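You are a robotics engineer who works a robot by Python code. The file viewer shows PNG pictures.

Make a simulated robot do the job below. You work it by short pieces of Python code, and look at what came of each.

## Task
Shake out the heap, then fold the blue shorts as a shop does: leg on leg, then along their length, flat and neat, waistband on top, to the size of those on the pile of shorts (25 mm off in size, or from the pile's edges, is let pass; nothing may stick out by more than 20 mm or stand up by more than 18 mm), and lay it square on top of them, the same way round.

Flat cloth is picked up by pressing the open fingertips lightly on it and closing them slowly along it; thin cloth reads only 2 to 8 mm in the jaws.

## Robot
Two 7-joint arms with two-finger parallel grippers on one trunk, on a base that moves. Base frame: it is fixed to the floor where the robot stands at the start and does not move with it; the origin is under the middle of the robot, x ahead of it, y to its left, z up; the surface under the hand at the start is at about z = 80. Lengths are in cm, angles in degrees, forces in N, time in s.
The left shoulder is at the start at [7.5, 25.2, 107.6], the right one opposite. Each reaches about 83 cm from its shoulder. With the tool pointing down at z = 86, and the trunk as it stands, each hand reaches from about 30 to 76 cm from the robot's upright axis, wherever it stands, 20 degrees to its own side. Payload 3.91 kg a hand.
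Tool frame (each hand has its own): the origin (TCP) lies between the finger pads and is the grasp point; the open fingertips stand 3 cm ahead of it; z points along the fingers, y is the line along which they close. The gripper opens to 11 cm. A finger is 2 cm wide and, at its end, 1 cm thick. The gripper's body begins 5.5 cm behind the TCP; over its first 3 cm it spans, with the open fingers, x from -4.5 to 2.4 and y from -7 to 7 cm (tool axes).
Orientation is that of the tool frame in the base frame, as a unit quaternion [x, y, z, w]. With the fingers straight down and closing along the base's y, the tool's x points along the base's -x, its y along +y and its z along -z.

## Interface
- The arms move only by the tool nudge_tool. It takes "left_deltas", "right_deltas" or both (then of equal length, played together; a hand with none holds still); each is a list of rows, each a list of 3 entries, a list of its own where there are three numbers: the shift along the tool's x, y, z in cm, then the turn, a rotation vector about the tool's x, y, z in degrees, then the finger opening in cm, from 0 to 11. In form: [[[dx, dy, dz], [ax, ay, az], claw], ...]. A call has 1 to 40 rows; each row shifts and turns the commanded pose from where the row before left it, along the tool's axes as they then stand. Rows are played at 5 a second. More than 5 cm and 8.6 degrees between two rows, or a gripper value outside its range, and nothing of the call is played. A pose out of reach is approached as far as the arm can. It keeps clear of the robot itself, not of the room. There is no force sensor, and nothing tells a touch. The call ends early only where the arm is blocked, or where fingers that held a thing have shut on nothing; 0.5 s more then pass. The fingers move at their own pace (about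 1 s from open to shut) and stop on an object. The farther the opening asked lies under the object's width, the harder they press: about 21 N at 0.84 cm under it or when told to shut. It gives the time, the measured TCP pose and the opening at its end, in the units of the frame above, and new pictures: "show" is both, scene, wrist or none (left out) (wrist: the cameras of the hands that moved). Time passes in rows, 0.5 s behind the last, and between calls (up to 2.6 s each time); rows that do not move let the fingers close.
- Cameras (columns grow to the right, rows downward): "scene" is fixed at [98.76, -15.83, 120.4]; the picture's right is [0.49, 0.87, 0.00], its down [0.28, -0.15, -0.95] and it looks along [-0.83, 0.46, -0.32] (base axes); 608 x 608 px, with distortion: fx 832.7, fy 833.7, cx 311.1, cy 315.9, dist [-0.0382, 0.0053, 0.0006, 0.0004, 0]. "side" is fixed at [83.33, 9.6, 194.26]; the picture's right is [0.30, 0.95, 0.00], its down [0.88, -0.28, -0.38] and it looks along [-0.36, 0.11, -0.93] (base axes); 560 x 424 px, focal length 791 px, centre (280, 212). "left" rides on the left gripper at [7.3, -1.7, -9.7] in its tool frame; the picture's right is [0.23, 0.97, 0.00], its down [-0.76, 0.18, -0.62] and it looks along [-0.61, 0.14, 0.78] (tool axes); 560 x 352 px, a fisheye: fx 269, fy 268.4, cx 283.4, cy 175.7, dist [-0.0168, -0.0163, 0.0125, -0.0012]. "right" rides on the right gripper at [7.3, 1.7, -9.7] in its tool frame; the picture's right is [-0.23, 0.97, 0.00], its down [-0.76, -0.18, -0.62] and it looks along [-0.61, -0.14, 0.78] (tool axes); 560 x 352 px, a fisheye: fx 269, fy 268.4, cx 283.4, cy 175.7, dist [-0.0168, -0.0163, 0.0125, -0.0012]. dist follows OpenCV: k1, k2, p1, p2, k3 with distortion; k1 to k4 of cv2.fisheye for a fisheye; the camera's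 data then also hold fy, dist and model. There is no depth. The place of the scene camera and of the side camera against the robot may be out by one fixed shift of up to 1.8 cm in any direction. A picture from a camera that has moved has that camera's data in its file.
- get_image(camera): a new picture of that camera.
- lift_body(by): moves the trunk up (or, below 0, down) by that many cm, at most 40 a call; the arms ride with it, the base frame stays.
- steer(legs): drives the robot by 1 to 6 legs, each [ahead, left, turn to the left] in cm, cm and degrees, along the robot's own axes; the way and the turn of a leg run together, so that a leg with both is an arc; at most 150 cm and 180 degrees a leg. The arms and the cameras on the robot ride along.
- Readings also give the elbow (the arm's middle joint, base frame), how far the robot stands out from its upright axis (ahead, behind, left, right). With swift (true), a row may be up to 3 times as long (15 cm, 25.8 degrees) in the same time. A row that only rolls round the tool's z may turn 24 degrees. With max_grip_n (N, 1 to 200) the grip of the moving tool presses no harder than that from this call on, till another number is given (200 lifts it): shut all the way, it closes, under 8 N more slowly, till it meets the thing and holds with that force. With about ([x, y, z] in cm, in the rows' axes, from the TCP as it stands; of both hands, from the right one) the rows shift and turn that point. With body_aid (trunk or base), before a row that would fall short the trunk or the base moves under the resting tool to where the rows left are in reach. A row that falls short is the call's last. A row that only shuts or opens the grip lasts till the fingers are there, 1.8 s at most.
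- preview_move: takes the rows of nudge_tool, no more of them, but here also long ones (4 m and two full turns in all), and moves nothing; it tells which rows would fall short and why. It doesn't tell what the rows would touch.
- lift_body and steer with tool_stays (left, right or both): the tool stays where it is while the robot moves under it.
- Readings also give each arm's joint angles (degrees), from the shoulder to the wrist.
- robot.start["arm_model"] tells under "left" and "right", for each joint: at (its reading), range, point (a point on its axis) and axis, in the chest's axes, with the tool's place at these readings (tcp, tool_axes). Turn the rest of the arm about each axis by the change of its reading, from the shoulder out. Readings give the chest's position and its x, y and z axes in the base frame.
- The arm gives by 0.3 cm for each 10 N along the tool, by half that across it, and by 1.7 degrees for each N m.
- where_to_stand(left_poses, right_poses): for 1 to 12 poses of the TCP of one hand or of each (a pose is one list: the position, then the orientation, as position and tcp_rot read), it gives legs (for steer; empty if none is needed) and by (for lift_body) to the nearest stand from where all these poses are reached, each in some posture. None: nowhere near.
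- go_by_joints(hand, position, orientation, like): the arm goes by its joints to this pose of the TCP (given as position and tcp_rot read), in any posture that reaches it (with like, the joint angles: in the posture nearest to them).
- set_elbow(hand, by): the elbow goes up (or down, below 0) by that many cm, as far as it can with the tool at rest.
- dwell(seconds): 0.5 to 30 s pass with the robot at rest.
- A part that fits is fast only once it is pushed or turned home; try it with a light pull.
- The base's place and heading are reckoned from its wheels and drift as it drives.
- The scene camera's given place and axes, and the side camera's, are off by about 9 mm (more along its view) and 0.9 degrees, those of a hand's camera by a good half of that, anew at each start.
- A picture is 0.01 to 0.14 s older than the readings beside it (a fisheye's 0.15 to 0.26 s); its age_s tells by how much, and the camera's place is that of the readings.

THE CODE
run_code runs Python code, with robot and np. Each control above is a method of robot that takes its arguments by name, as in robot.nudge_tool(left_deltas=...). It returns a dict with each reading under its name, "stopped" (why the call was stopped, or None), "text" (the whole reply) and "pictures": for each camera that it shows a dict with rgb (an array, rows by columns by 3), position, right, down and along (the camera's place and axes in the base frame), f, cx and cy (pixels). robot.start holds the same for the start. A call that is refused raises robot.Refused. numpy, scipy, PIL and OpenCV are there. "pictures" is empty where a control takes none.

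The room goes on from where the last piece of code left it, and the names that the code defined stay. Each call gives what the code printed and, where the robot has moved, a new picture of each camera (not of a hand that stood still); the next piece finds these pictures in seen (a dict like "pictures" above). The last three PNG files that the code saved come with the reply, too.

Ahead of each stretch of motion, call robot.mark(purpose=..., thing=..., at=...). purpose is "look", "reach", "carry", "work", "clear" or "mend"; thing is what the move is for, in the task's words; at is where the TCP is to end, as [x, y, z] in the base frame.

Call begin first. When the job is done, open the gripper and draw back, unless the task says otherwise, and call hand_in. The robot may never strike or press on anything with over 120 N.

Request:
begin()

```text
The code runs in /workdir/runs/start0.
t: 0.0
left_position: [40.61, 35.4, 112.8]
left_tcp_rot: [0.002, 1.0, -0.001, -0.003]
left_gripper_width: 11.0
left_joint angles: [13.0, 122.0, 43.9, 108.4, -53.7, 99.1, -141.5]
left_elbow: [15.68, 52.3, 125.29]
right_position: [43.3, -0.14, 115.81]
right_tcp_rot: [0.004, 1.0, 0.002, 0.001]
right_gripper_width: 11.0
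right_joint angles: [151.8, 10.7, -80.6, 84.4, 119.3, -106.1, 81.1]
right_elbow: [35.91, -28.49, 124.8]
trunk travel left (down, up): [-33.9, 17.5]
robot x, y, heading: [0.08, -0.08, 0.1]
stands out: [48.0, 31.0, 60.0, 35.0]
chest position: [5.78, -0.01, 108.59]
chest axes: [[0.8534, 0.0, -0.5213], [0.0, 1.0, 0.0], [0.5213, 0.0, 0.8534]]
at 0 s; pictures: scene, right, left, side
```

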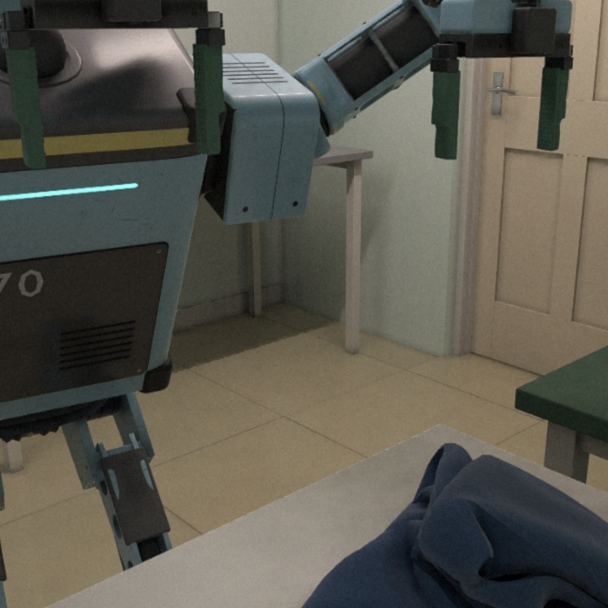

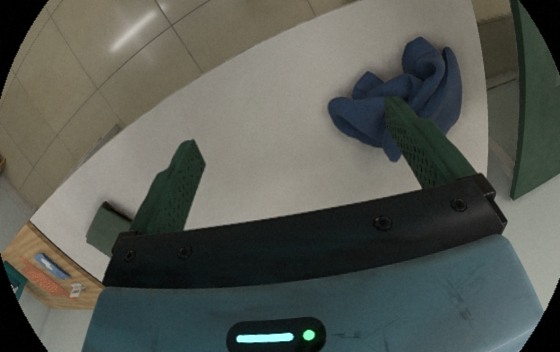

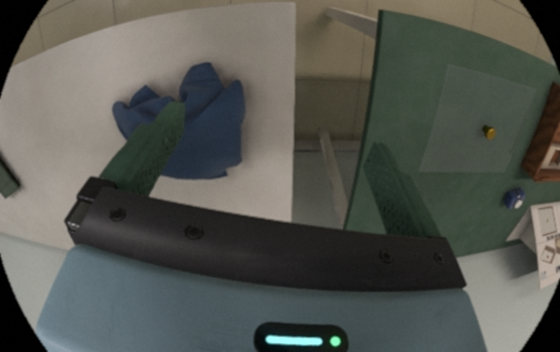

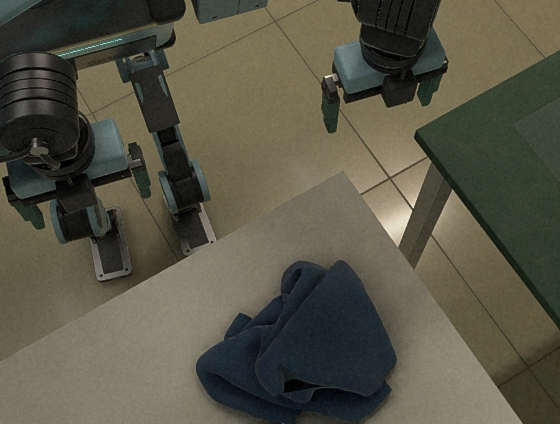

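```python
import numpy as np, cv2
from PIL import Image
s=robot.start
for k,v in s.items():
    if k not in('pictures','text'): print(k,v)
for c,p in s['pictures'].items():
    print(c,{k:(v if k!='rgb' else v.shape) for k,v in p.items()})
for c in ['left','right']:
    im=s['pictures'][c]['rgb']
    Image.fromarray(im).resize((1680,1056),Image.BICUBIC).save(f'{c}0.png')
import os;print(os.getcwd(),os.listdir('.'))
print([a for a in dir(robot) if not a.startswith('_')])
```

```text
stopped None
t 0.0
left_position [40.61, 35.4, 112.8]
left_tcp_rot [0.002, 1.0, -0.001, -0.003]
left_gripper_width 11.0
left_joint angles [13.0, 122.0, 43.9, 108.4, -53.7, 99.1, -141.5]
left_elbow [15.68, 52.3, 125.29]
right_position [43.3, -0.14, 115.81]
right_tcp_rot [0.004, 1.0, 0.002, 0.001]
right_gripper_width 11.0
right_joint angles [151.8, 10.7, -80.6, 84.4, 119.3, -106.1, 81.1]
right_elbow [35.91, -28.49, 124.8]
trunk travel left (down, up) [-33.9, 17.5]
robot x, y, heading [0.08, -0.08, 0.1]
stands out [48.0, 31.0, 60.0, 35.0]
chest position [5.78, -0.01, 108.59]
chest axes [[0.8534, 0.0, -0.5213], [0.0, 1.0, 0.0], [0.5213, 0.0, 0.8534]]
arm_model {'left': {'at': [12.99, 122.05, 43.92, 108.38, -53.69, 99.06, -141.52], 'range': [[-66.0, 170.0], [-23.0, 147.0], [-147.0, 147.0], [2.0, 144.0], [-164.0, 164.0], [-115.0, 115.0], [-172.0, 172.0]], 'point': [[2.0, 18.2, 0.0], [2.0, 25.2, 0.0], [0.81, 33.66, 5.16], [-0.26, 52.3, 19.41], [5.62, 48.31, 26.83], [17.7, 35.43, 37.99], [20.55, 35.42, 33.28]], 'axis': [[0.0, -1.0, 0.0], [0.9744, 0.0, 0.2248], [0.1193, -0.8476, -0.517], [0.8131, 0.3822, -0.439], [-0.5783, 0.6166, -0.5343], [0.535, 0.781, 0.3222], [-0.5171, 0.0012, 0.8559]], 'slides': [False, False, False, False, False, False, False], 'tcp': [27.53, 35.41, 21.73], 'tool_axes': [[-0.8559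, 0.003, -0.5171], [0.0032, 1.0, 0.0005], [0.5171, -0.0012, -0.8559]]}, 'right': {'at': [151.77, 10.7, -80.6, 84.45, 119.34, -106.06, 81.09], 'range': [[-66.0, 170.0], [-23.0, 147.0], [-147.0, 147.0], [2.0, 144.0], [-164.0, 164.0], [-115.0, 115.0], [-172.0, 172.0]], 'point': [[2.0, -18.2, 0.0], [2.0, -25.2, 0.0], [6.64, -27.05, 8.64], [17.3, -28.47, 29.53], [18.58, -20.0, 35.2], [18.33, -0.22, 41.91], [21.21, -0.2, 37.23]], 'axis': [[0.0, -1.0, 0.0], [0.8811, 0.0, -0.473], [0.4648, -0.1857, 0.8658], [-0.8836, -0.1605, 0.4399], [-0.012, 0.9469, 0.3213], [0.841, -0.1643, 0.5155], [0.5231, 0.0036, -0.8523]], 'slides': [False, False, False, False, False, False, False], 'tcp': [28.27, -0.15, 25.72], 'tool_axes': [[-0.8523, 0.0095, -0.523], [0.0062, 0.9999, 0.0081], [0.5231, 0.0036, -0.8523]]}}
scene {'position': array([ 98.76, -15.83, 120.4 ]), 'right': array([0.4879, 0.8729, 0.    ]), 'down': array([ 0.2773, -0.155 , -0.9482]), 'along': array([-0.8277,  0.4627, -0.3177]), 'f': 832.7, 'cx': 311.1, 'cy': 315.9, 'fy': 833.7, 'dist': array([-0.0382,  0.0053,  0.0006,  0.0004,  0.    ]), 'model': 'radial', 'age_s': 0.105, 'rgb': (608, 608, 3)}
right {'position': array([ 36.06,   1.62, 125.5 ]), 'right': array([0.2357, 0.9718, 0.0027]), 'down': array([ 0.7589, -0.1857,  0.6242]), 'along': array([ 0.6072, -0.145 , -0.7812]), 'f': 269.0, 'cx': 283.4, 'cy': 175.7, 'fy': 268.4, 'dist': array([-0.0168, -0.0163,  0.0125, -0.0012]), 'model': 'fisheye', 'age_s': 0.175, 'rgb': (352, 560, 3)}
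left {'position': array([ 33.35,  33.72, 122.54]), 'right': array([-0.2253,  0.9743, -0.0013]), 'down': array([0.7652, 0.1778, 0.6188]), 'along': array([ 0.6031,  0.1384, -0.7856]), 'f': 269.0, 'cx': 283.4, 'cy': 175.7, 'fy': 268.4, 'dist': array([-0.0168, -0.0163,  0.0125, -0.0012]), 'model': 'fisheye', 'age_s': 0.228, 'rgb': (352, 560, 3)}
side {'position': array([ 83.33,   9.6 , 194.26]), 'right': array([0.3011, 0.9536, 0.    ]), 'down': array([ 0.883 , -0.2788, -0.3777]), 'along': array([-0.3602,  0.1137, -0.9259]), 'f': 791.2, 'cx': 280.0, 'cy': 212.0, 'age_s': 0.107, 'rgb': (424, 560, 3)}
/workdir/runs/start0 ['now.json', '.link', 'left0.png', '.new', '.mark', '.shown', 'right0.png', 'printed.txt', 'pics']
['Refused', 'start']
at 0 s; pictures: left0.png, right0.png
```

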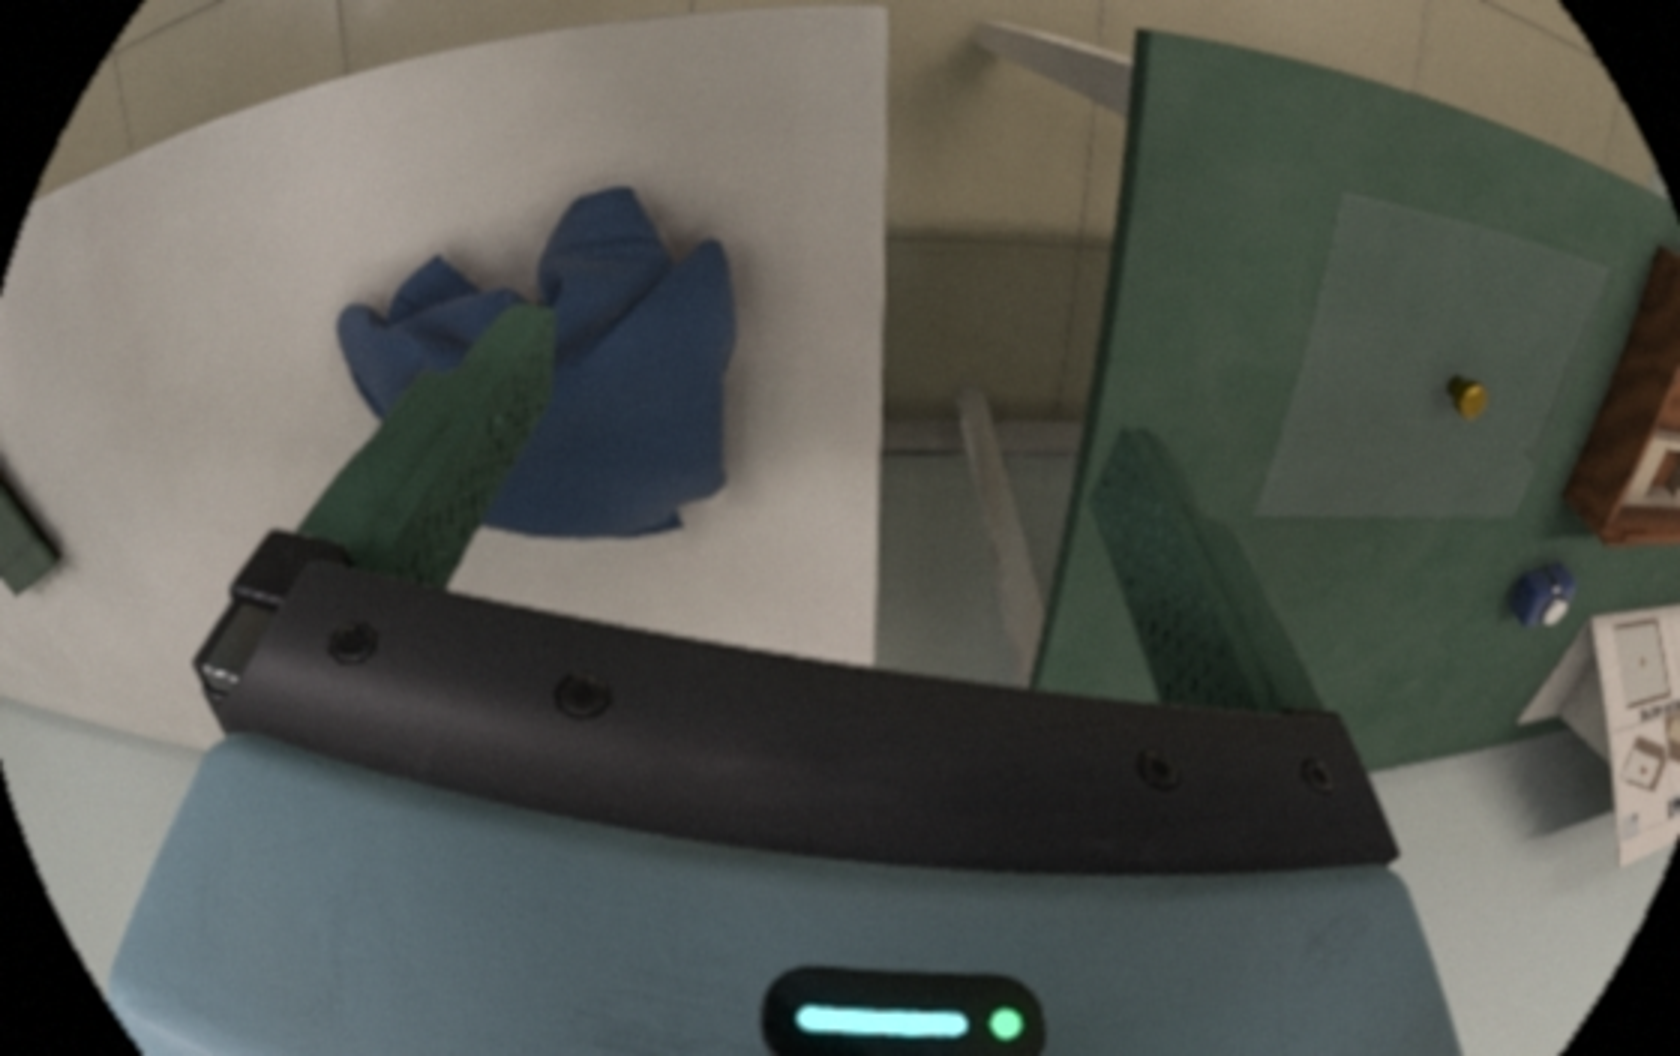

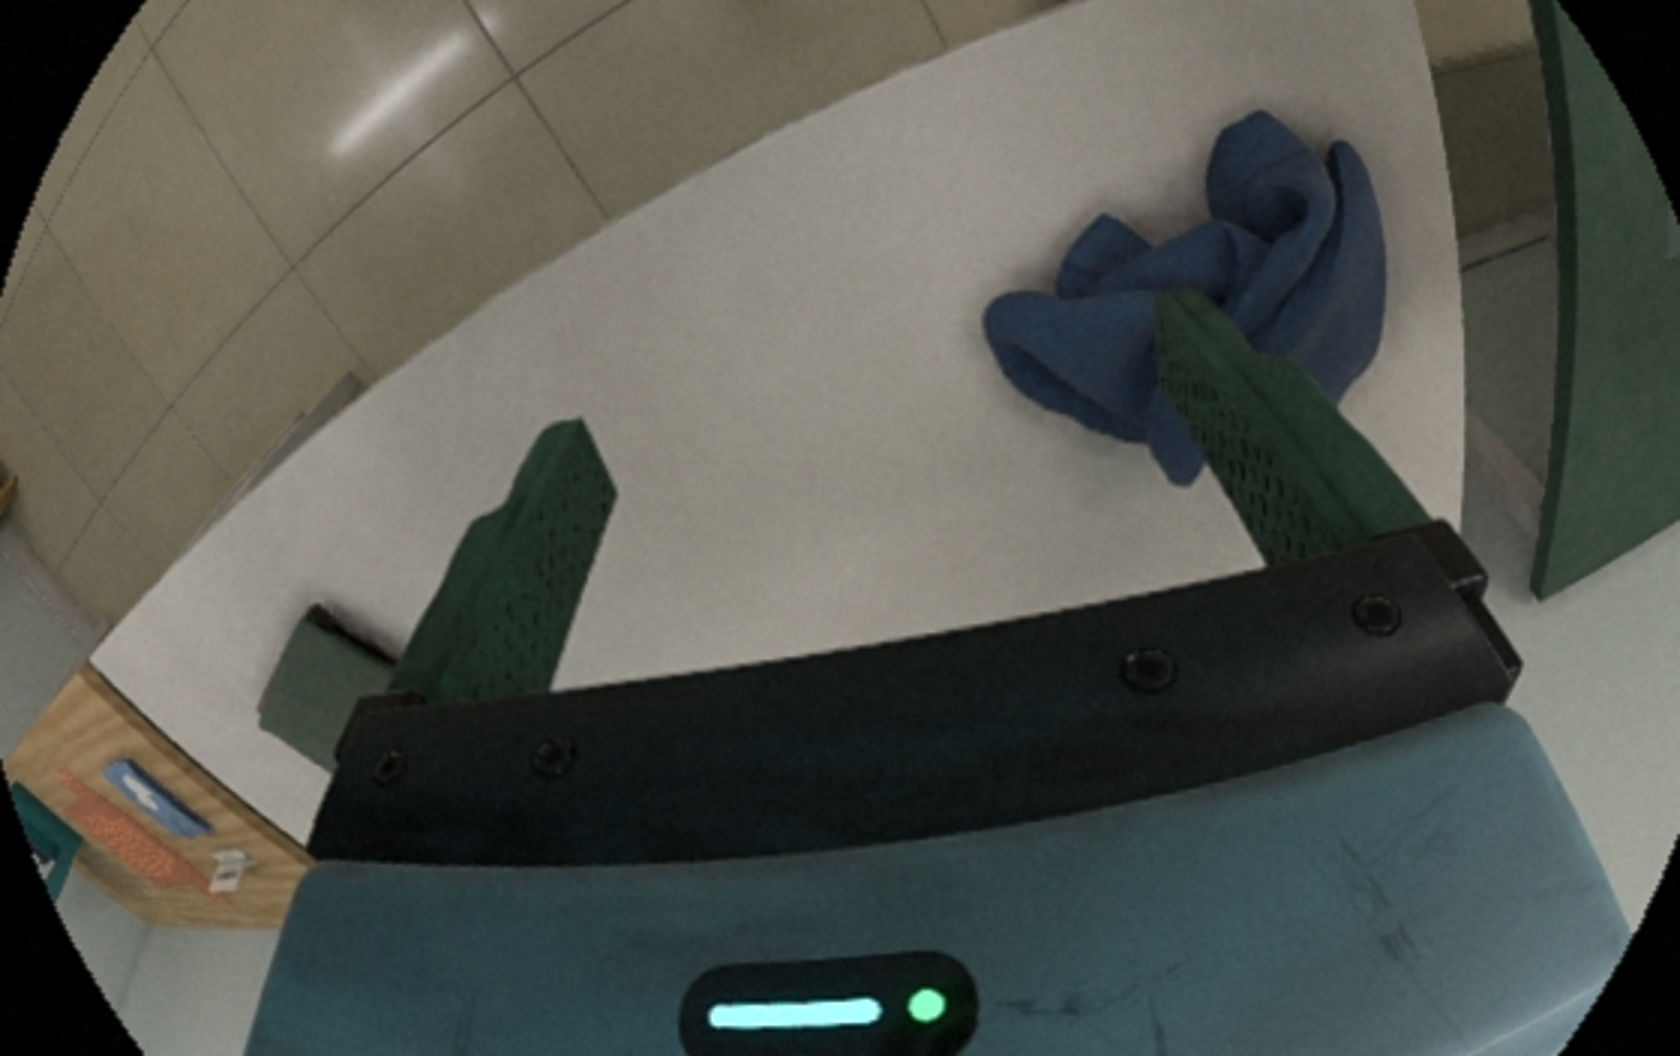

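```python
from scipy.spatial.transform import Rotation as Rot, Slerp
from PIL import ImageDraw
def proj(p,P):
    P=np.asarray(P,float); d=P-np.asarray(p['position'])
    x=d@np.asarray(p['right']);y=d@np.asarray(p['down']);z=d@np.asarray(p['along'])
    f=p['f'];fy=p.get('fy',f);m=p.get('model')
    if m=='fisheye':
        r=np.hypot(x,y)+1e-9;th=np.arctan2(r,z);k=p['dist']
        td=th*(1+k[0]*th**2+k[1]*th**4+k[2]*th**6+k[3]*th**8)
        u=f*td*x/r+p['cx'];v=fy*td*y/r+p['cy'];ok=th<1.25
    else:
        a=x/z;b=y/z;ok=z>0
        if m=='radial':
            k1,k2,p1,p2,k3=p['dist'];r2=a*a+b*b;g=1+k1*r2+k2*r2**2+k3*r2**3
            ok=ok&(r2<1)
            a,b=a*g+2*p1*a*b+p2*(r2+2*a*a),b*g+p1*(r2+2*b*b)+2*p2*a*b
        u=f*a+p['cx'];v=fy*b+p['cy']
    return np.stack([np.where(ok,u,-1e4),np.where(ok,v,-1e4)],-1)
def ray(p,u,v):
    f=p['f'];fy=p.get('fy',f);m=p.get('model')
    a=(u-p['cx'])/f;b=(v-p['cy'])/fy
    if m=='fisheye':
        td=np.hypot(a,b)+1e-9;k=p['dist'];th=td
        for i in range(30): th=td/(1+k[0]*th**2+k[1]*th**4+k[2]*th**6+k[3]*th**8)
        d=np.array([np.sin(th)*a/td,np.sin(th)*b/td,np.cos(th)])
    else:
        if m=='radial':
            K=np.array([[f,0,p['cx']],[0,fy,p['cy']],[0,0,1]])
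            a,b=cv2.undistortPoints(np.array([[[u,v]]],float),K,np.array(p['dist']))[0,0]
        d=np.array([a,b,1.]);d/=np.linalg.norm(d)
    return d[0]*np.asarray(p['right'])+d[1]*np.asarray(p['down'])+d[2]*np.asarray(p['along'])
def hit(p,u,v,z=80):
    d=ray(p,u,v);o=np.asarray(p['position']);return o+d*(z-o[2])/d[2]
def tri(obs):
    A=np.zeros((3,3));b=np.zeros(3)
    for p,u,v in obs:
        d=ray(p,u,v);M=np.eye(3)-np.outer(d,d);A+=M;b+=M@np.asarray(p['position'])
    X=np.linalg.solve(A,b)
    res=[np.linalg.norm(np.cross(X-np.asarray(p['position']),ray(p,u,v))) for p,u,v in obs]
    return X.round(2),np.round(res,2)
def ortho(p,xr=(20,120),yr=(-110,50),z=80,s=8,grid=10,gain=1.0):
    xs=xr[1]-np.arange(int((xr[1]-xr[0])*s))/s; ys=yr[1]-np.arange(int((yr[1]-yr[0])*s))/s
    X,Y=np.meshgrid(xs,ys,indexing='ij');P=np.stack([X,Y,np.full_like(X,z)],-1)
    uv=proj(p,P).astype(np.float32)
    im=cv2.remap(p['rgb'],uv[...,0],uv[...,1],cv2.INTER_CUBIC)
    if gain!=1: im=(255*(im/255.)**(1/gain)).astype(np.uint8)
    I=Image.fromarray(im)
    if grid:
        D=ImageDraw.Draw(I,'RGBA')
        for x in range(int(np.ceil(xr[0]/grid)*grid),int(xr[1])+1,grid):
            r=(xr[1]-x)*s;D.line([0,r,I.width,r],fill=(255,255,0,70));D.text((2,r+1),f'x{x}',fill=(255,255,0,255))
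        for y in range(int(np.ceil(yr[0]/grid)*grid),int(yr[1])+1,grid):
            c=(yr[1]-y)*s;D.line([c,0,c,I.height],fill=(255,255,0,70));D.text((c+2,2),f'y{y}',fill=(255,255,0,255))
    return I
P0=robot.start['pictures']
for c in ['left','right','side']: ortho(P0[c]).save(f'o_{c}.png')
print(tri([(P0['side'],344,171),(P0['scene'],439,424),(P0['left'],295.5,2.5)]))
print(hit(P0['side'],344,171),hit(P0['scene'],439,424),hit(P0['left'],295.5,2.5))
```

```text
(array([34.41, 35.66, 80.41]), array([0.93, 0.5 , 0.82]))
[35.22184363 35.47998161 80.        ] [33.07200222 37.03813537 80.        ] [33.5985779 35.5656265 80.       ]
at 0 s; pictures: o_left.png, o_right.png, o_side.png
```

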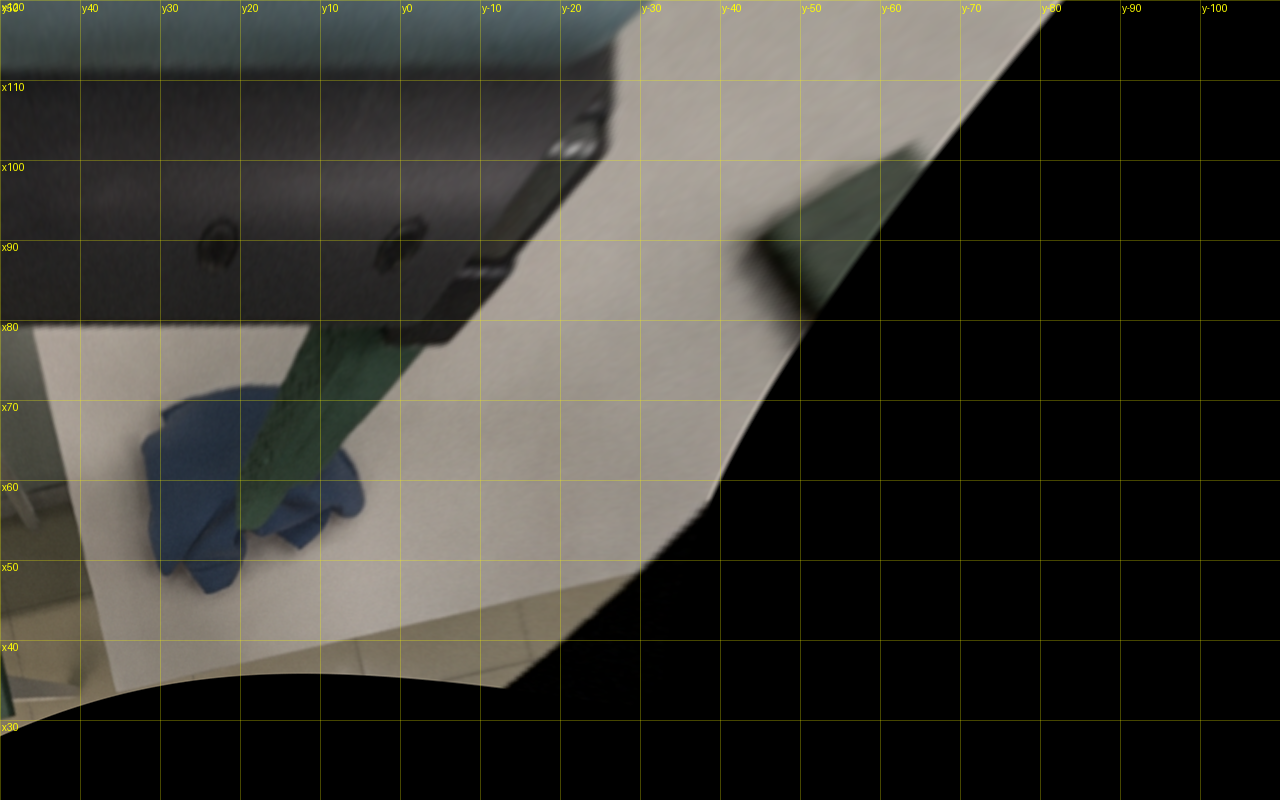

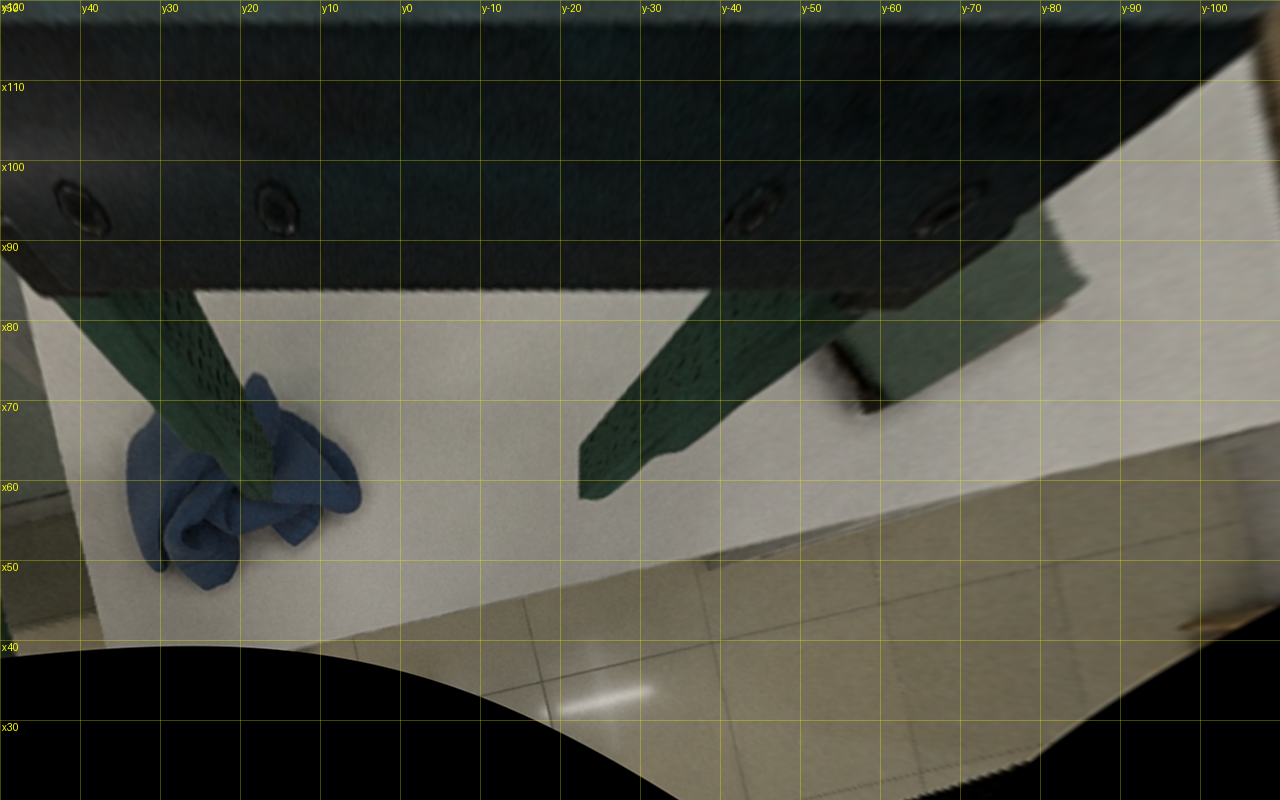

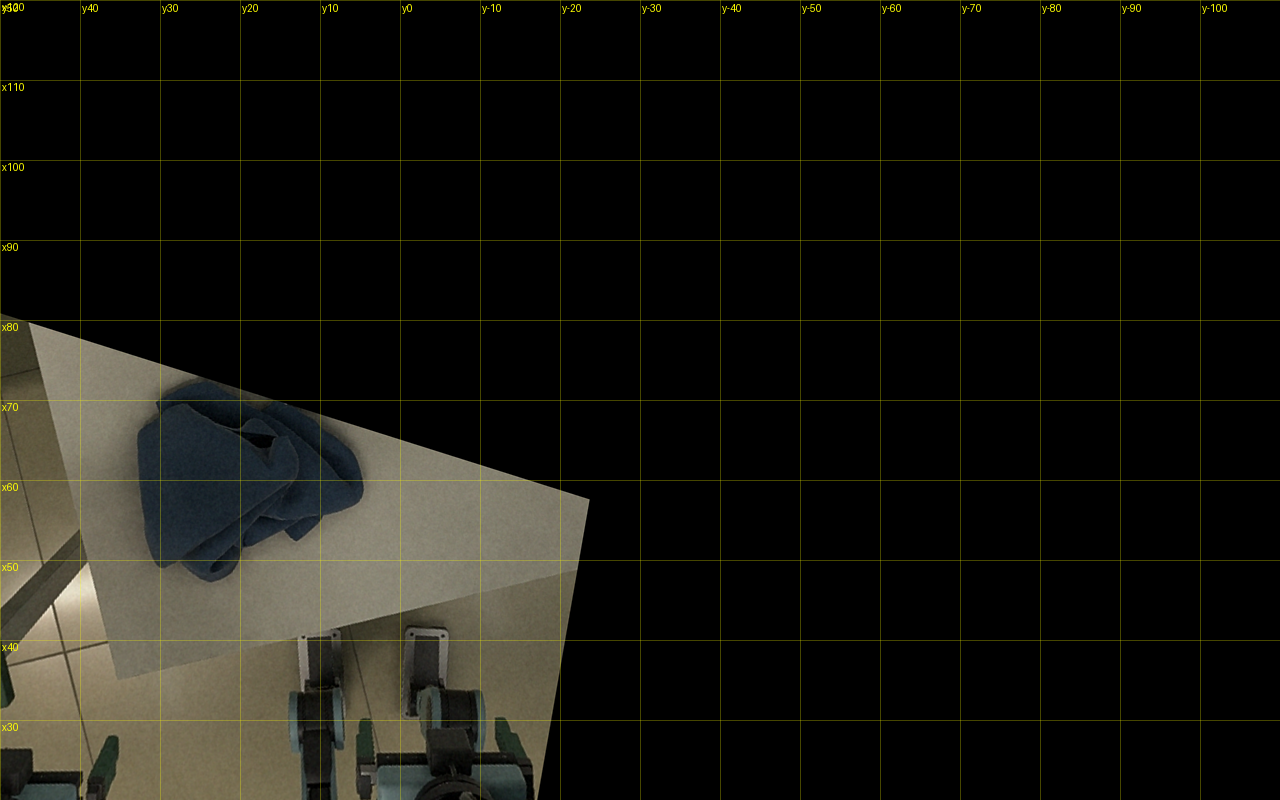

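```python
def grab(c,n=6):
    ims=[]
    for i in range(n):
        r=robot.get_image(camera=c); p=r['pictures'][c]; ims.append(p['rgb'].astype(float))
    p=dict(p);p['f32']=np.mean(ims,0);p['rgb']=p['f32'].round().astype(np.uint8);return p
def zoom(p,box,k=4,lo=None,hi=None,g=1.0,name=None,ticks=20):
    a=p.get('f32',p['rgb'].astype(float))[box[1]:box[3],box[0]:box[2]]
    lo=0 if lo is None else lo;hi=255 if hi is None else hi
    a=np.clip((a-lo)/(hi-lo),0,1)**(1/g)*255
    I=Image.fromarray(cv2.resize(a.astype(np.float32),None,fx=k,fy=k,interpolation=cv2.INTER_CUBIC).clip(0,255).astype(np.uint8))
    D=ImageDraw.Draw(I)
    if ticks:
        for u in range((box[0]//ticks+1)*ticks,box[2],ticks):
            c=(u-box[0]+.5)*k;D.line([c,0,c,6],fill='yellow');D.text((c+2,6),str(u),fill='yellow')
        for v in range((box[1]//ticks+1)*ticks,box[3],ticks):
            c=(v-box[1]+.5)*k;D.line([0,c,6,c],fill='yellow');D.text((8,c-5),str(v),fill='yellow')
    if name:I.save(name)
    return I
r=robot.get_image(camera='side');print(r.keys(), r.get('t'))
S=grab('side',8);C=grab('scene',8);R=grab('right',8)
zoom(S,(180,245,415,424),5,5,90,name='a.png')
zoom(C,(290,425,608,608),4,5,100,name='b.png')
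zoom(R,(315,25,475,175),7,10,130,name='c.png')
```

```text
dict_keys(['stopped', 'text', 'taken', 'pictures']) None
at 0 s; pictures: a.png, b.png, c.png
```

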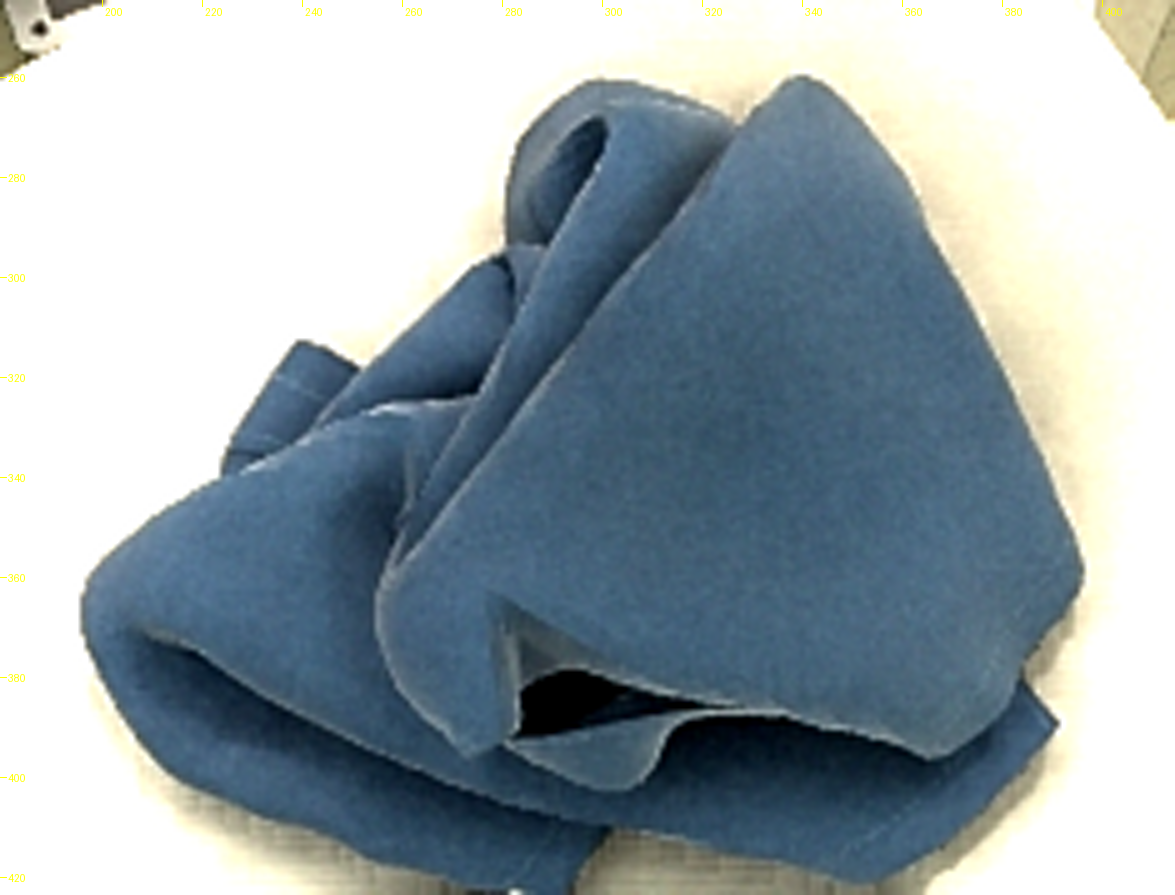

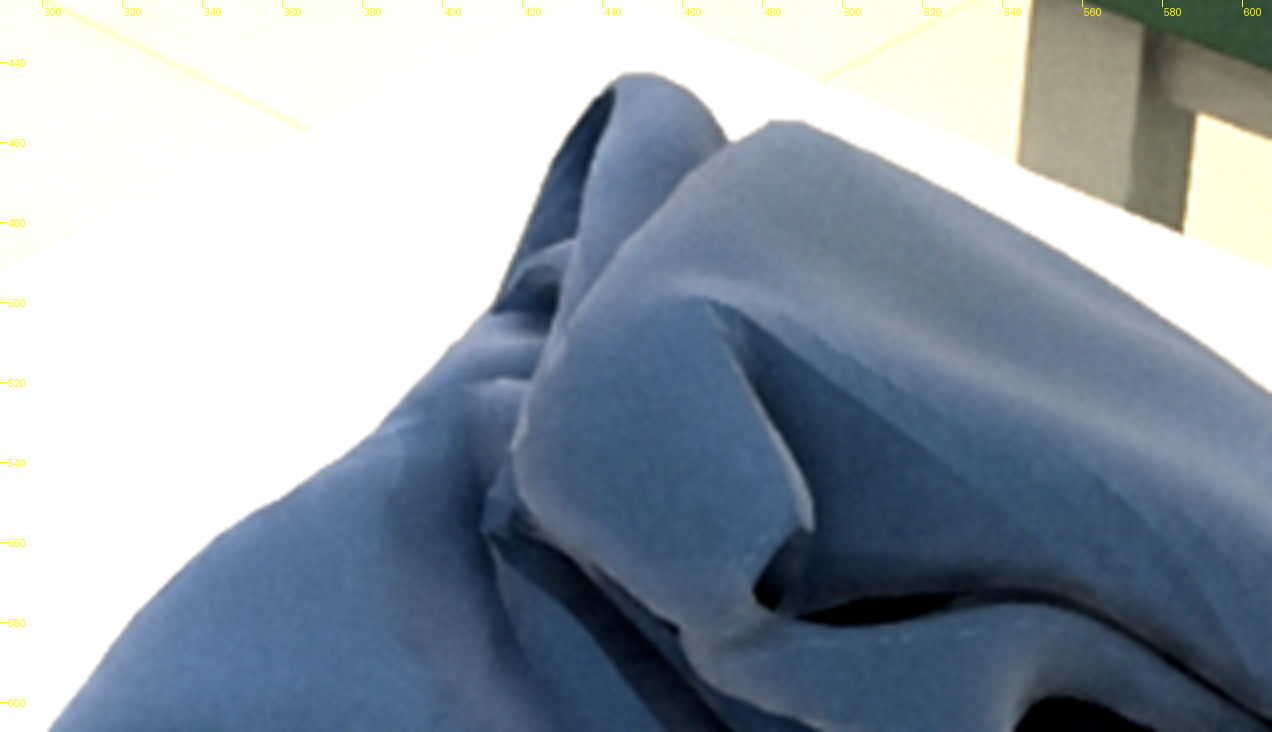

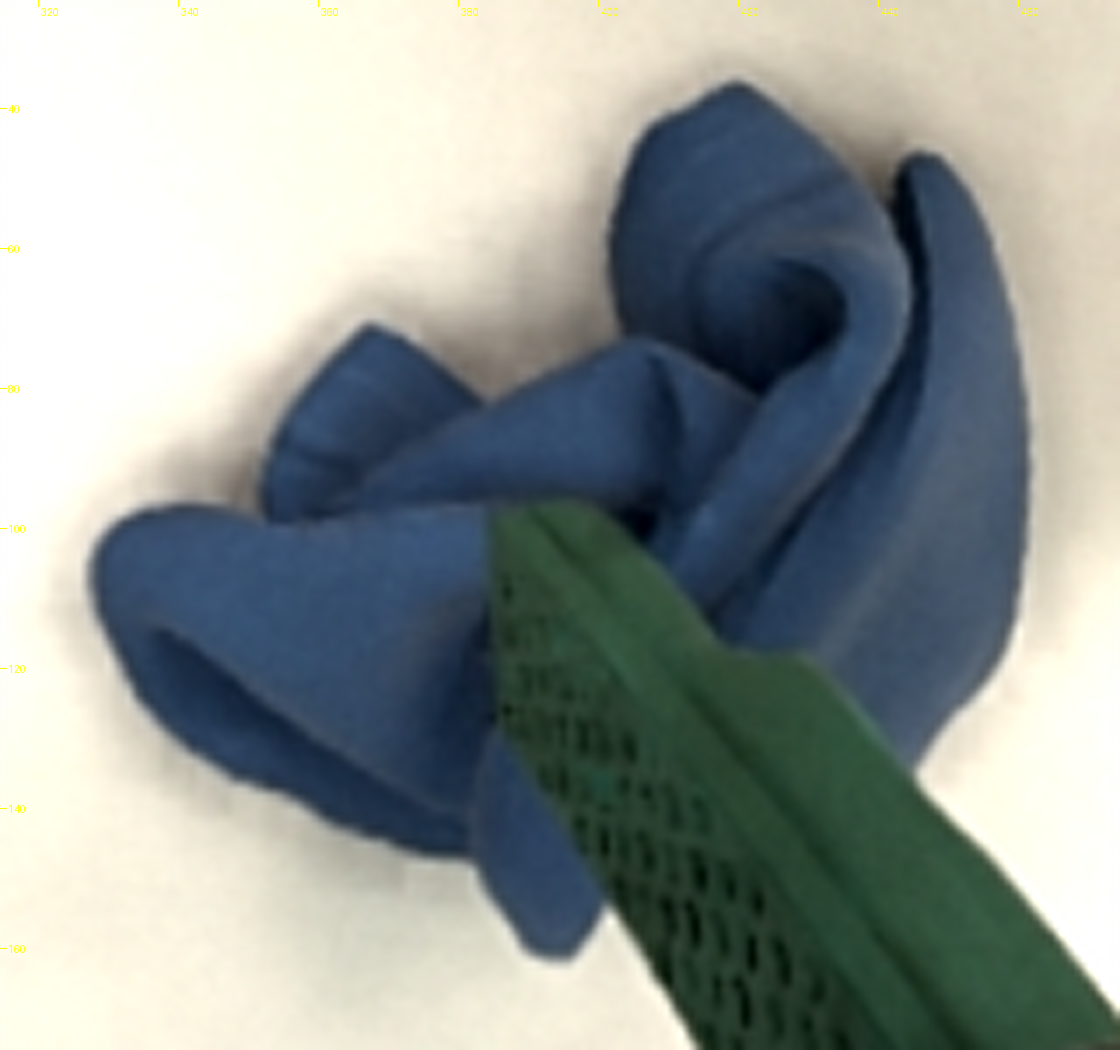

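```python
L=grab('left',10);R=grab('right',16)
print('corner',tri([(S,239,312.5),(R,367.3,70.7),(L,146,85.5)]),tri([(R,367.3,70.7),(L,146,85.5)]))
print('loop',tri([(R,419.5,36),(L,209,62.5)]))
zoom(R,(70,185,150,270),12,10,130,name='a.png',ticks=10)
zoom(L,(0,135,50,210),12,10,130,name='b.png',ticks=10)
zoom(L,(100,50,260,190),7,10,130,name='c.png')
```

```text
corner (array([51.91, 12.96, 79.78]), array([0.42, 0.35, 0.48])) (array([51.36, 13.03, 80.74]), array([0.13, 0.13]))
loop (array([46.06, 24.16, 79.97]), array([0.15, 0.15]))
at 0 s; pictures: a.png, b.png, c.png
```

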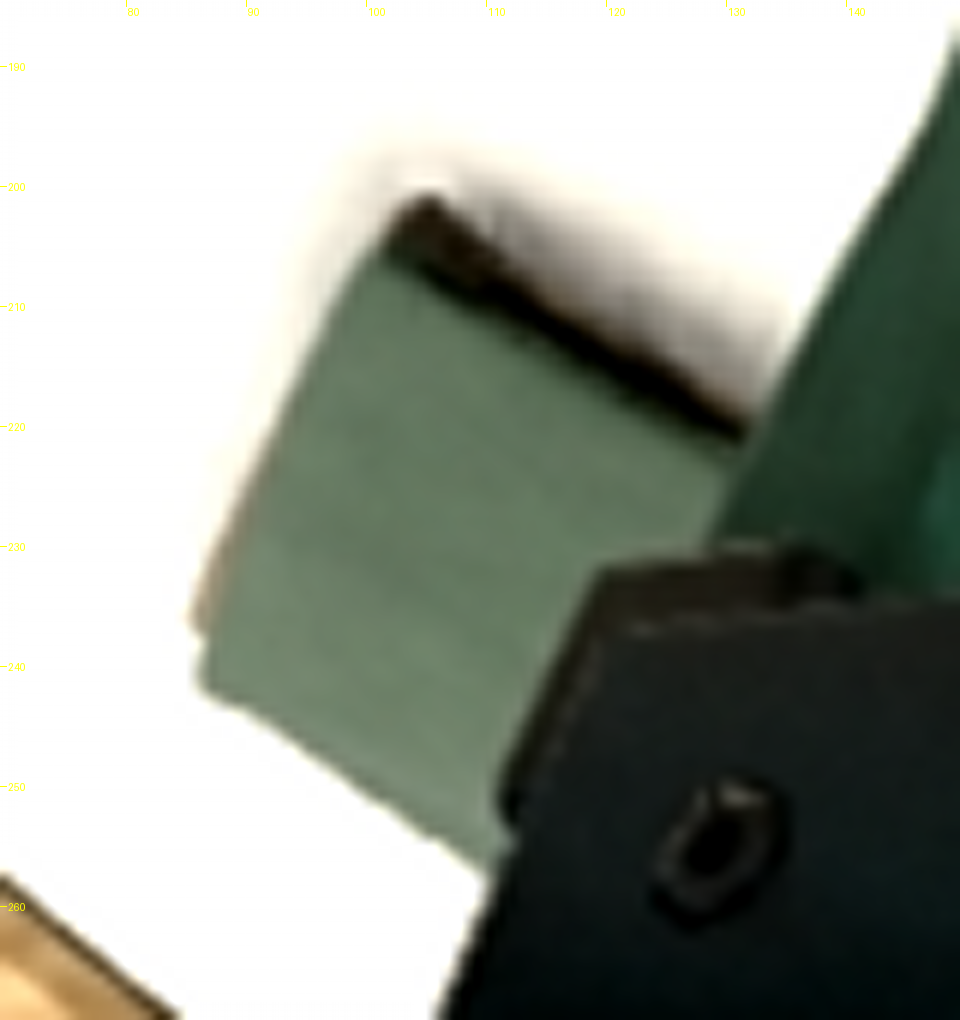

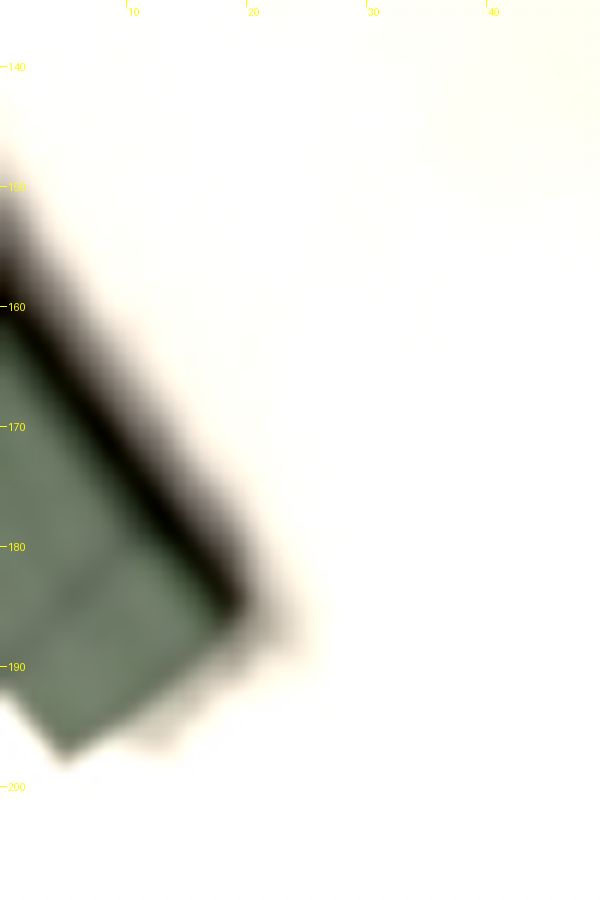

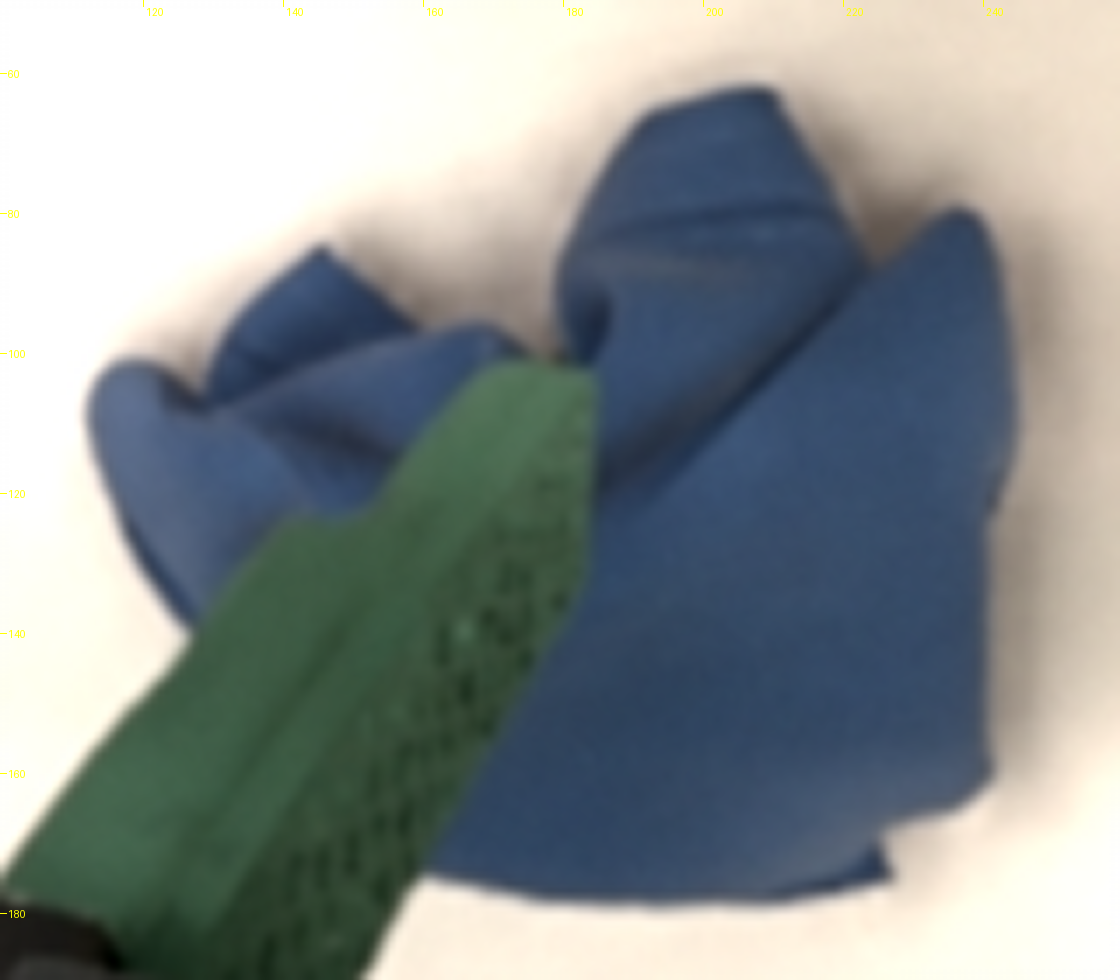

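```python
ims=[ortho(p,(42,66),(2,34),z=80.6,s=20,grid=2,gain=1.8) for p in (L,R,S)]
W=Image.new('RGB',(1280,960));W.paste(ims[0],(0,0));W.paste(ims[1],(640,0));W.paste(ims[2],(0,480));W.save('a.png')
print('band line right end',tri([(L,217,80),(R,435.5,50)]))
print('kink',tri([(L,192,67),(R,407,42.5)]))
print('c1 line at seam',tri([(L,131,99),(R,353.5,88)]),tri([(L,131,99),(R,353.5,88),(S,225.5,334)]))
print('peak',tri([(L,236,79.5),(R,446,46.5)]))
print('fold tip',tri([(L,168,96),(R,407,73)]),tri([(L,168,96),(R,407,73),(S,280,295.5)]))
AM=robot.start['arm_model']
def fk(h,q):
    m=AM[h];T=np.eye(4);el=None;pts=[]
    for i in range(7):
        a=np.array(m['axis'][i]);p=np.array(m['point'][i])
        pts.append(T[:3,:3]@p+T[:3,3])
        Ri=Rot.from_rotvec(a/np.linalg.norm(a)*np.radians(q[i]-m['at'][i])).as_matrix()
        Ti=np.eye(4);Ti[:3,:3]=Ri;Ti[:3,3]=p-Ri@p;T=T@Ti
    return T[:3,:3]@np.array(m['tcp'])+T[:3,3],T[:3,:3]@np.array(m['tool_axes']).T,np.array(pts)
def fkb(h,q,st):
    Cm=np.array(st['chest axes']).T;c=np.array(st['chest position'])
    p,Rm,pts=fk(h,q);return Cm@p+c,Cm@Rm,pts@Cm.T+c
for h in('left','right'):
    p,Rm,pts=fkb(h,s[h+'_joint angles'],s);print(p.round(2),Rm.round(3),pts.round(1))
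```

```text
band line right end (array([48.3 , 26.3 , 82.02]), array([0.25, 0.25]))
kink (array([47.13, 21.38, 80.2 ]), array([0.1, 0.1]))
c1 line at seam (array([54.09, 10.02, 81.24]), array([0.07, 0.07])) (array([54.62, 10.  , 80.41]), array([0.47, 0.23, 0.42]))
peak (array([47.98, 29.22, 81.13]), array([0.24, 0.24]))
fold tip (array([51.19, 19.  , 84.65]), array([0.26, 0.26])) (array([52.01, 19.12, 83.35]), array([0.79, 0.48, 0.65]))
[ 40.58  35.42 112.77] [[-1.     0.002 -0.006]
 [ 0.002  1.    -0.001]
 [ 0.006 -0.001 -1.   ]] [[  7.5  18.2 107.5]
 [  7.5  25.2 107.5]
 [  9.2  33.7 112.6]
 [ 15.7  52.3 125.3]
 [ 24.6  48.3 128.5]
 [ 40.7  35.4 131.8]
 [ 40.7  35.4 126.3]]
[ 43.34  -0.18 115.83] [[-1.     0.011  0.003]
 [ 0.011  1.     0.003]
 [-0.003  0.003 -1.   ]] [[  7.5 -18.2 107.5]
 [  7.5 -25.2 107.5]
 [ 15.9 -27.1 112.5]
 [ 35.9 -28.5 124.8]
 [ 40.  -20.  129. ]
 [ 43.3  -0.2 134.8]
 [ 43.3  -0.2 129.3]]
at 0 s; pictures: a.png
```

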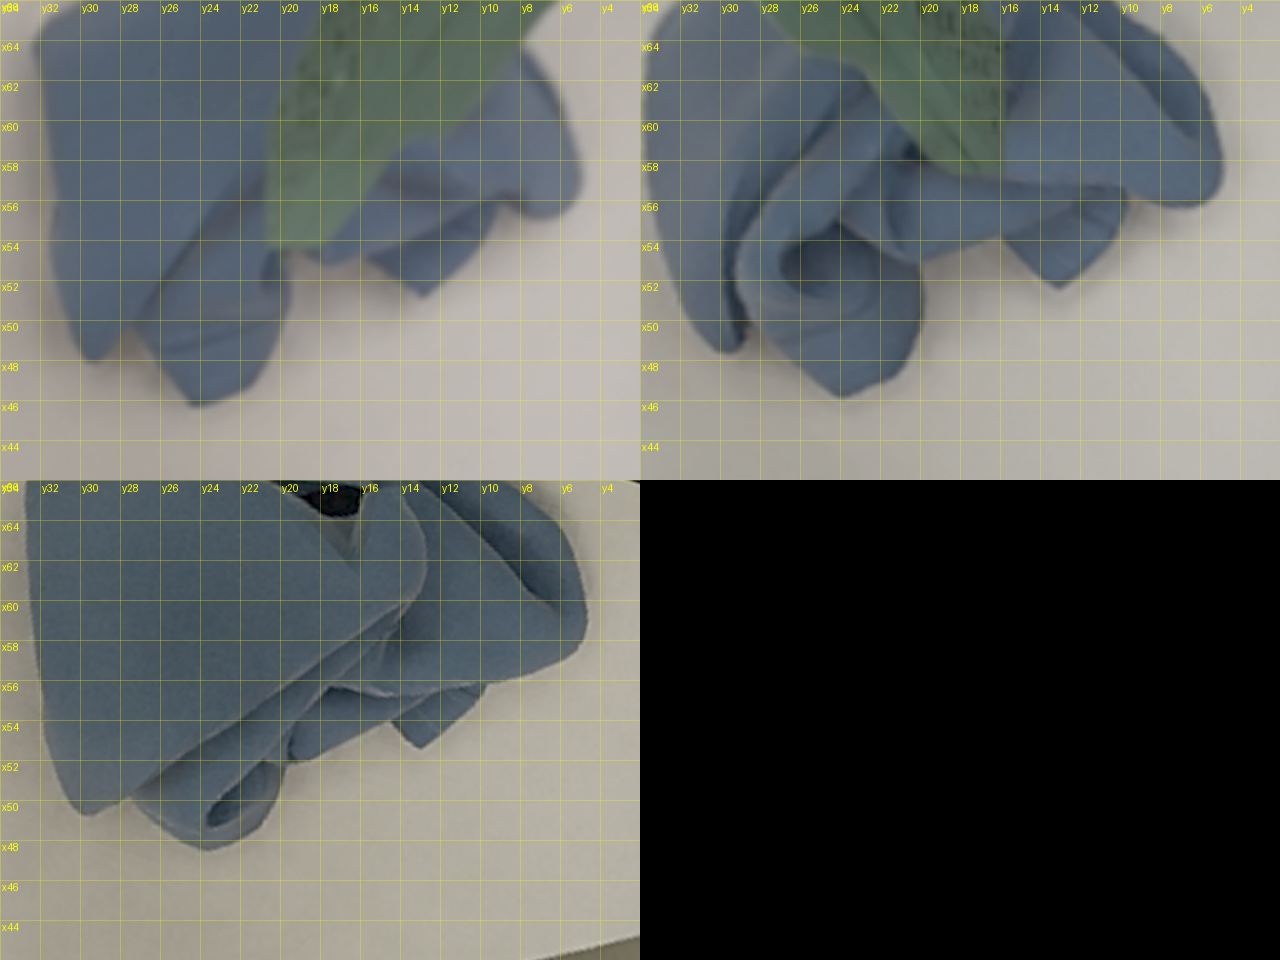

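```python
R0=np.diag([-1.,1,-1])
def ori(yaw=0,pitch=0,roll=0):
    # yaw about z; pitch>0: fingers lean forward; roll>0: fingers lean to the left
    return Rot.from_euler('z',yaw,degrees=True).as_matrix()@Rot.from_euler('x',roll,degrees=True).as_matrix()@Rot.from_euler('y',-pitch,degrees=True).as_matrix()@R0
ST=dict(robot.start)
def meas(h): return np.array(ST[h+'_position'],float),Rot.from_quat(ST[h+'_tcp_rot']).as_matrix()
CMD={h:[*meas(h),11.0] for h in('left','right')}
def sync(h=None):
    for k in ([h] if h else ['left','right']): CMD[k][0],CMD[k][1]=meas(k)
def upd(r):
    for k,v in r.items():
        if k not in('pictures','text'): ST[k]=v
def ang(A,B): return np.degrees(np.linalg.norm(Rot.from_matrix(A.T@B).as_rotvec()))
def torows(h,poses):
    p,Rm,_=CMD[h];rows=[]
    for (q,Rq,c) in poses:
        rows.append([[float(x) for x in (Rm.T@(q-p)).round(4)],[float(x) for x in np.degrees(Rot.from_matrix(Rm.T@Rq).as_rotvec()).round(4)],float(round(c,2))]);p,Rm=q,Rq
    return rows
def path(h,wps,ns,ease=True):
    # wps: list of (pos,R,claw) (None keeps); ns: rows per leg
    p,Rm,c=CMD[h];K=[(p,Rm,c)]
    for w in wps:
        p=p if w[0] is None else np.array(w[0],float);Rm=Rm if w[1] is None else w[1];c=c if w[2] is None else w[2];K.append((p,Rm,c))
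    from scipy.interpolate import PchipInterpolator,CubicHermiteSpline
    T=np.r_[0,np.cumsum(ns)].astype(float);Pp=np.array([k[0] for k in K]);t=np.arange(1,T[-1]+1)
    if ease:
        d=PchipInterpolator(T,Pp).derivative()(T);sl=np.diff(Pp,axis=0)/np.diff(T)[:,None];d[0]=.5*sl[0];d[-1]=.3*sl[-1]
        pos=CubicHermiteSpline(T,Pp,d)(t)
    else: pos=np.stack([np.interp(t,T,Pp[:,i]) for i in range(3)],1)
    Rs=Slerp(T,Rot.from_matrix([k[1] for k in K]))(t).as_matrix();cs=np.interp(t,T,[k[2] for k in K])
    return [(pos[i],Rs[i],cs[i]) for i in range(len(t))]
def report():
    for h in('left','right'):
        p,Rm=meas(h);print(h,p,'err',(p-CMD[h][0]).round(2),'ang',round(ang(Rm,CMD[h][1]),1),'grip',ST[h+'_gripper_width'],'q',ST[h+'_joint angles'],'elb',ST[h+'_elbow'])
    print('t',ST['t'],'base',ST['robot x, y, heading'],'chest',ST['chest position'],'stopped',ST['stopped'])
def play(PL=None,PR=None,dry=False,**kw):
    a={}
    if PL: a['left_deltas']=torows('left',PL)
    if PR: a['right_deltas']=torows('right',PR)
    for k,v in a.items():
        print(k,len(v),'max step',round(max(np.linalg.norm(r[0]) for r in v),2),round(max(np.linalg.norm(r[1]) for r in v),2))
    if dry:
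        r=robot.preview_move(**a);print(r['text']);return r
    r=robot.nudge_tool(**a,**kw);upd(r)
    if PL: CMD['left']=list(PL[-1])
    if PR: CMD['right']=list(PR[-1])
    if r['stopped']: print(r['text'])
    report();return r
def go(l=None,r=None,ns=(8,),ease=True,**kw):
    return play(path('left',l,ns,ease) if l else None,path('right',r,ns,ease) if r else None,**kw)
def tcp_for(tip,Rm): return np.array(tip,float)-3*Rm[:,2]
RL=ori(20,20);RR=ori(0,30)
pl=tcp_for([47.6,23.6,80.3],RL)-11*RL[:,2]
pr=np.array([44.,1.,97.])
print(pl)
_=go([(pl,RL,7)],[(pr,RR,7)],ns=[8],dry=True)
```

```text
[43.10048673 21.9623111  93.45569669]
left_deltas 8 max step 3.83 3.58
right_deltas 8 max step 3.05 3.74
every row is in reach
at 0 s; pictures: scene, side
```

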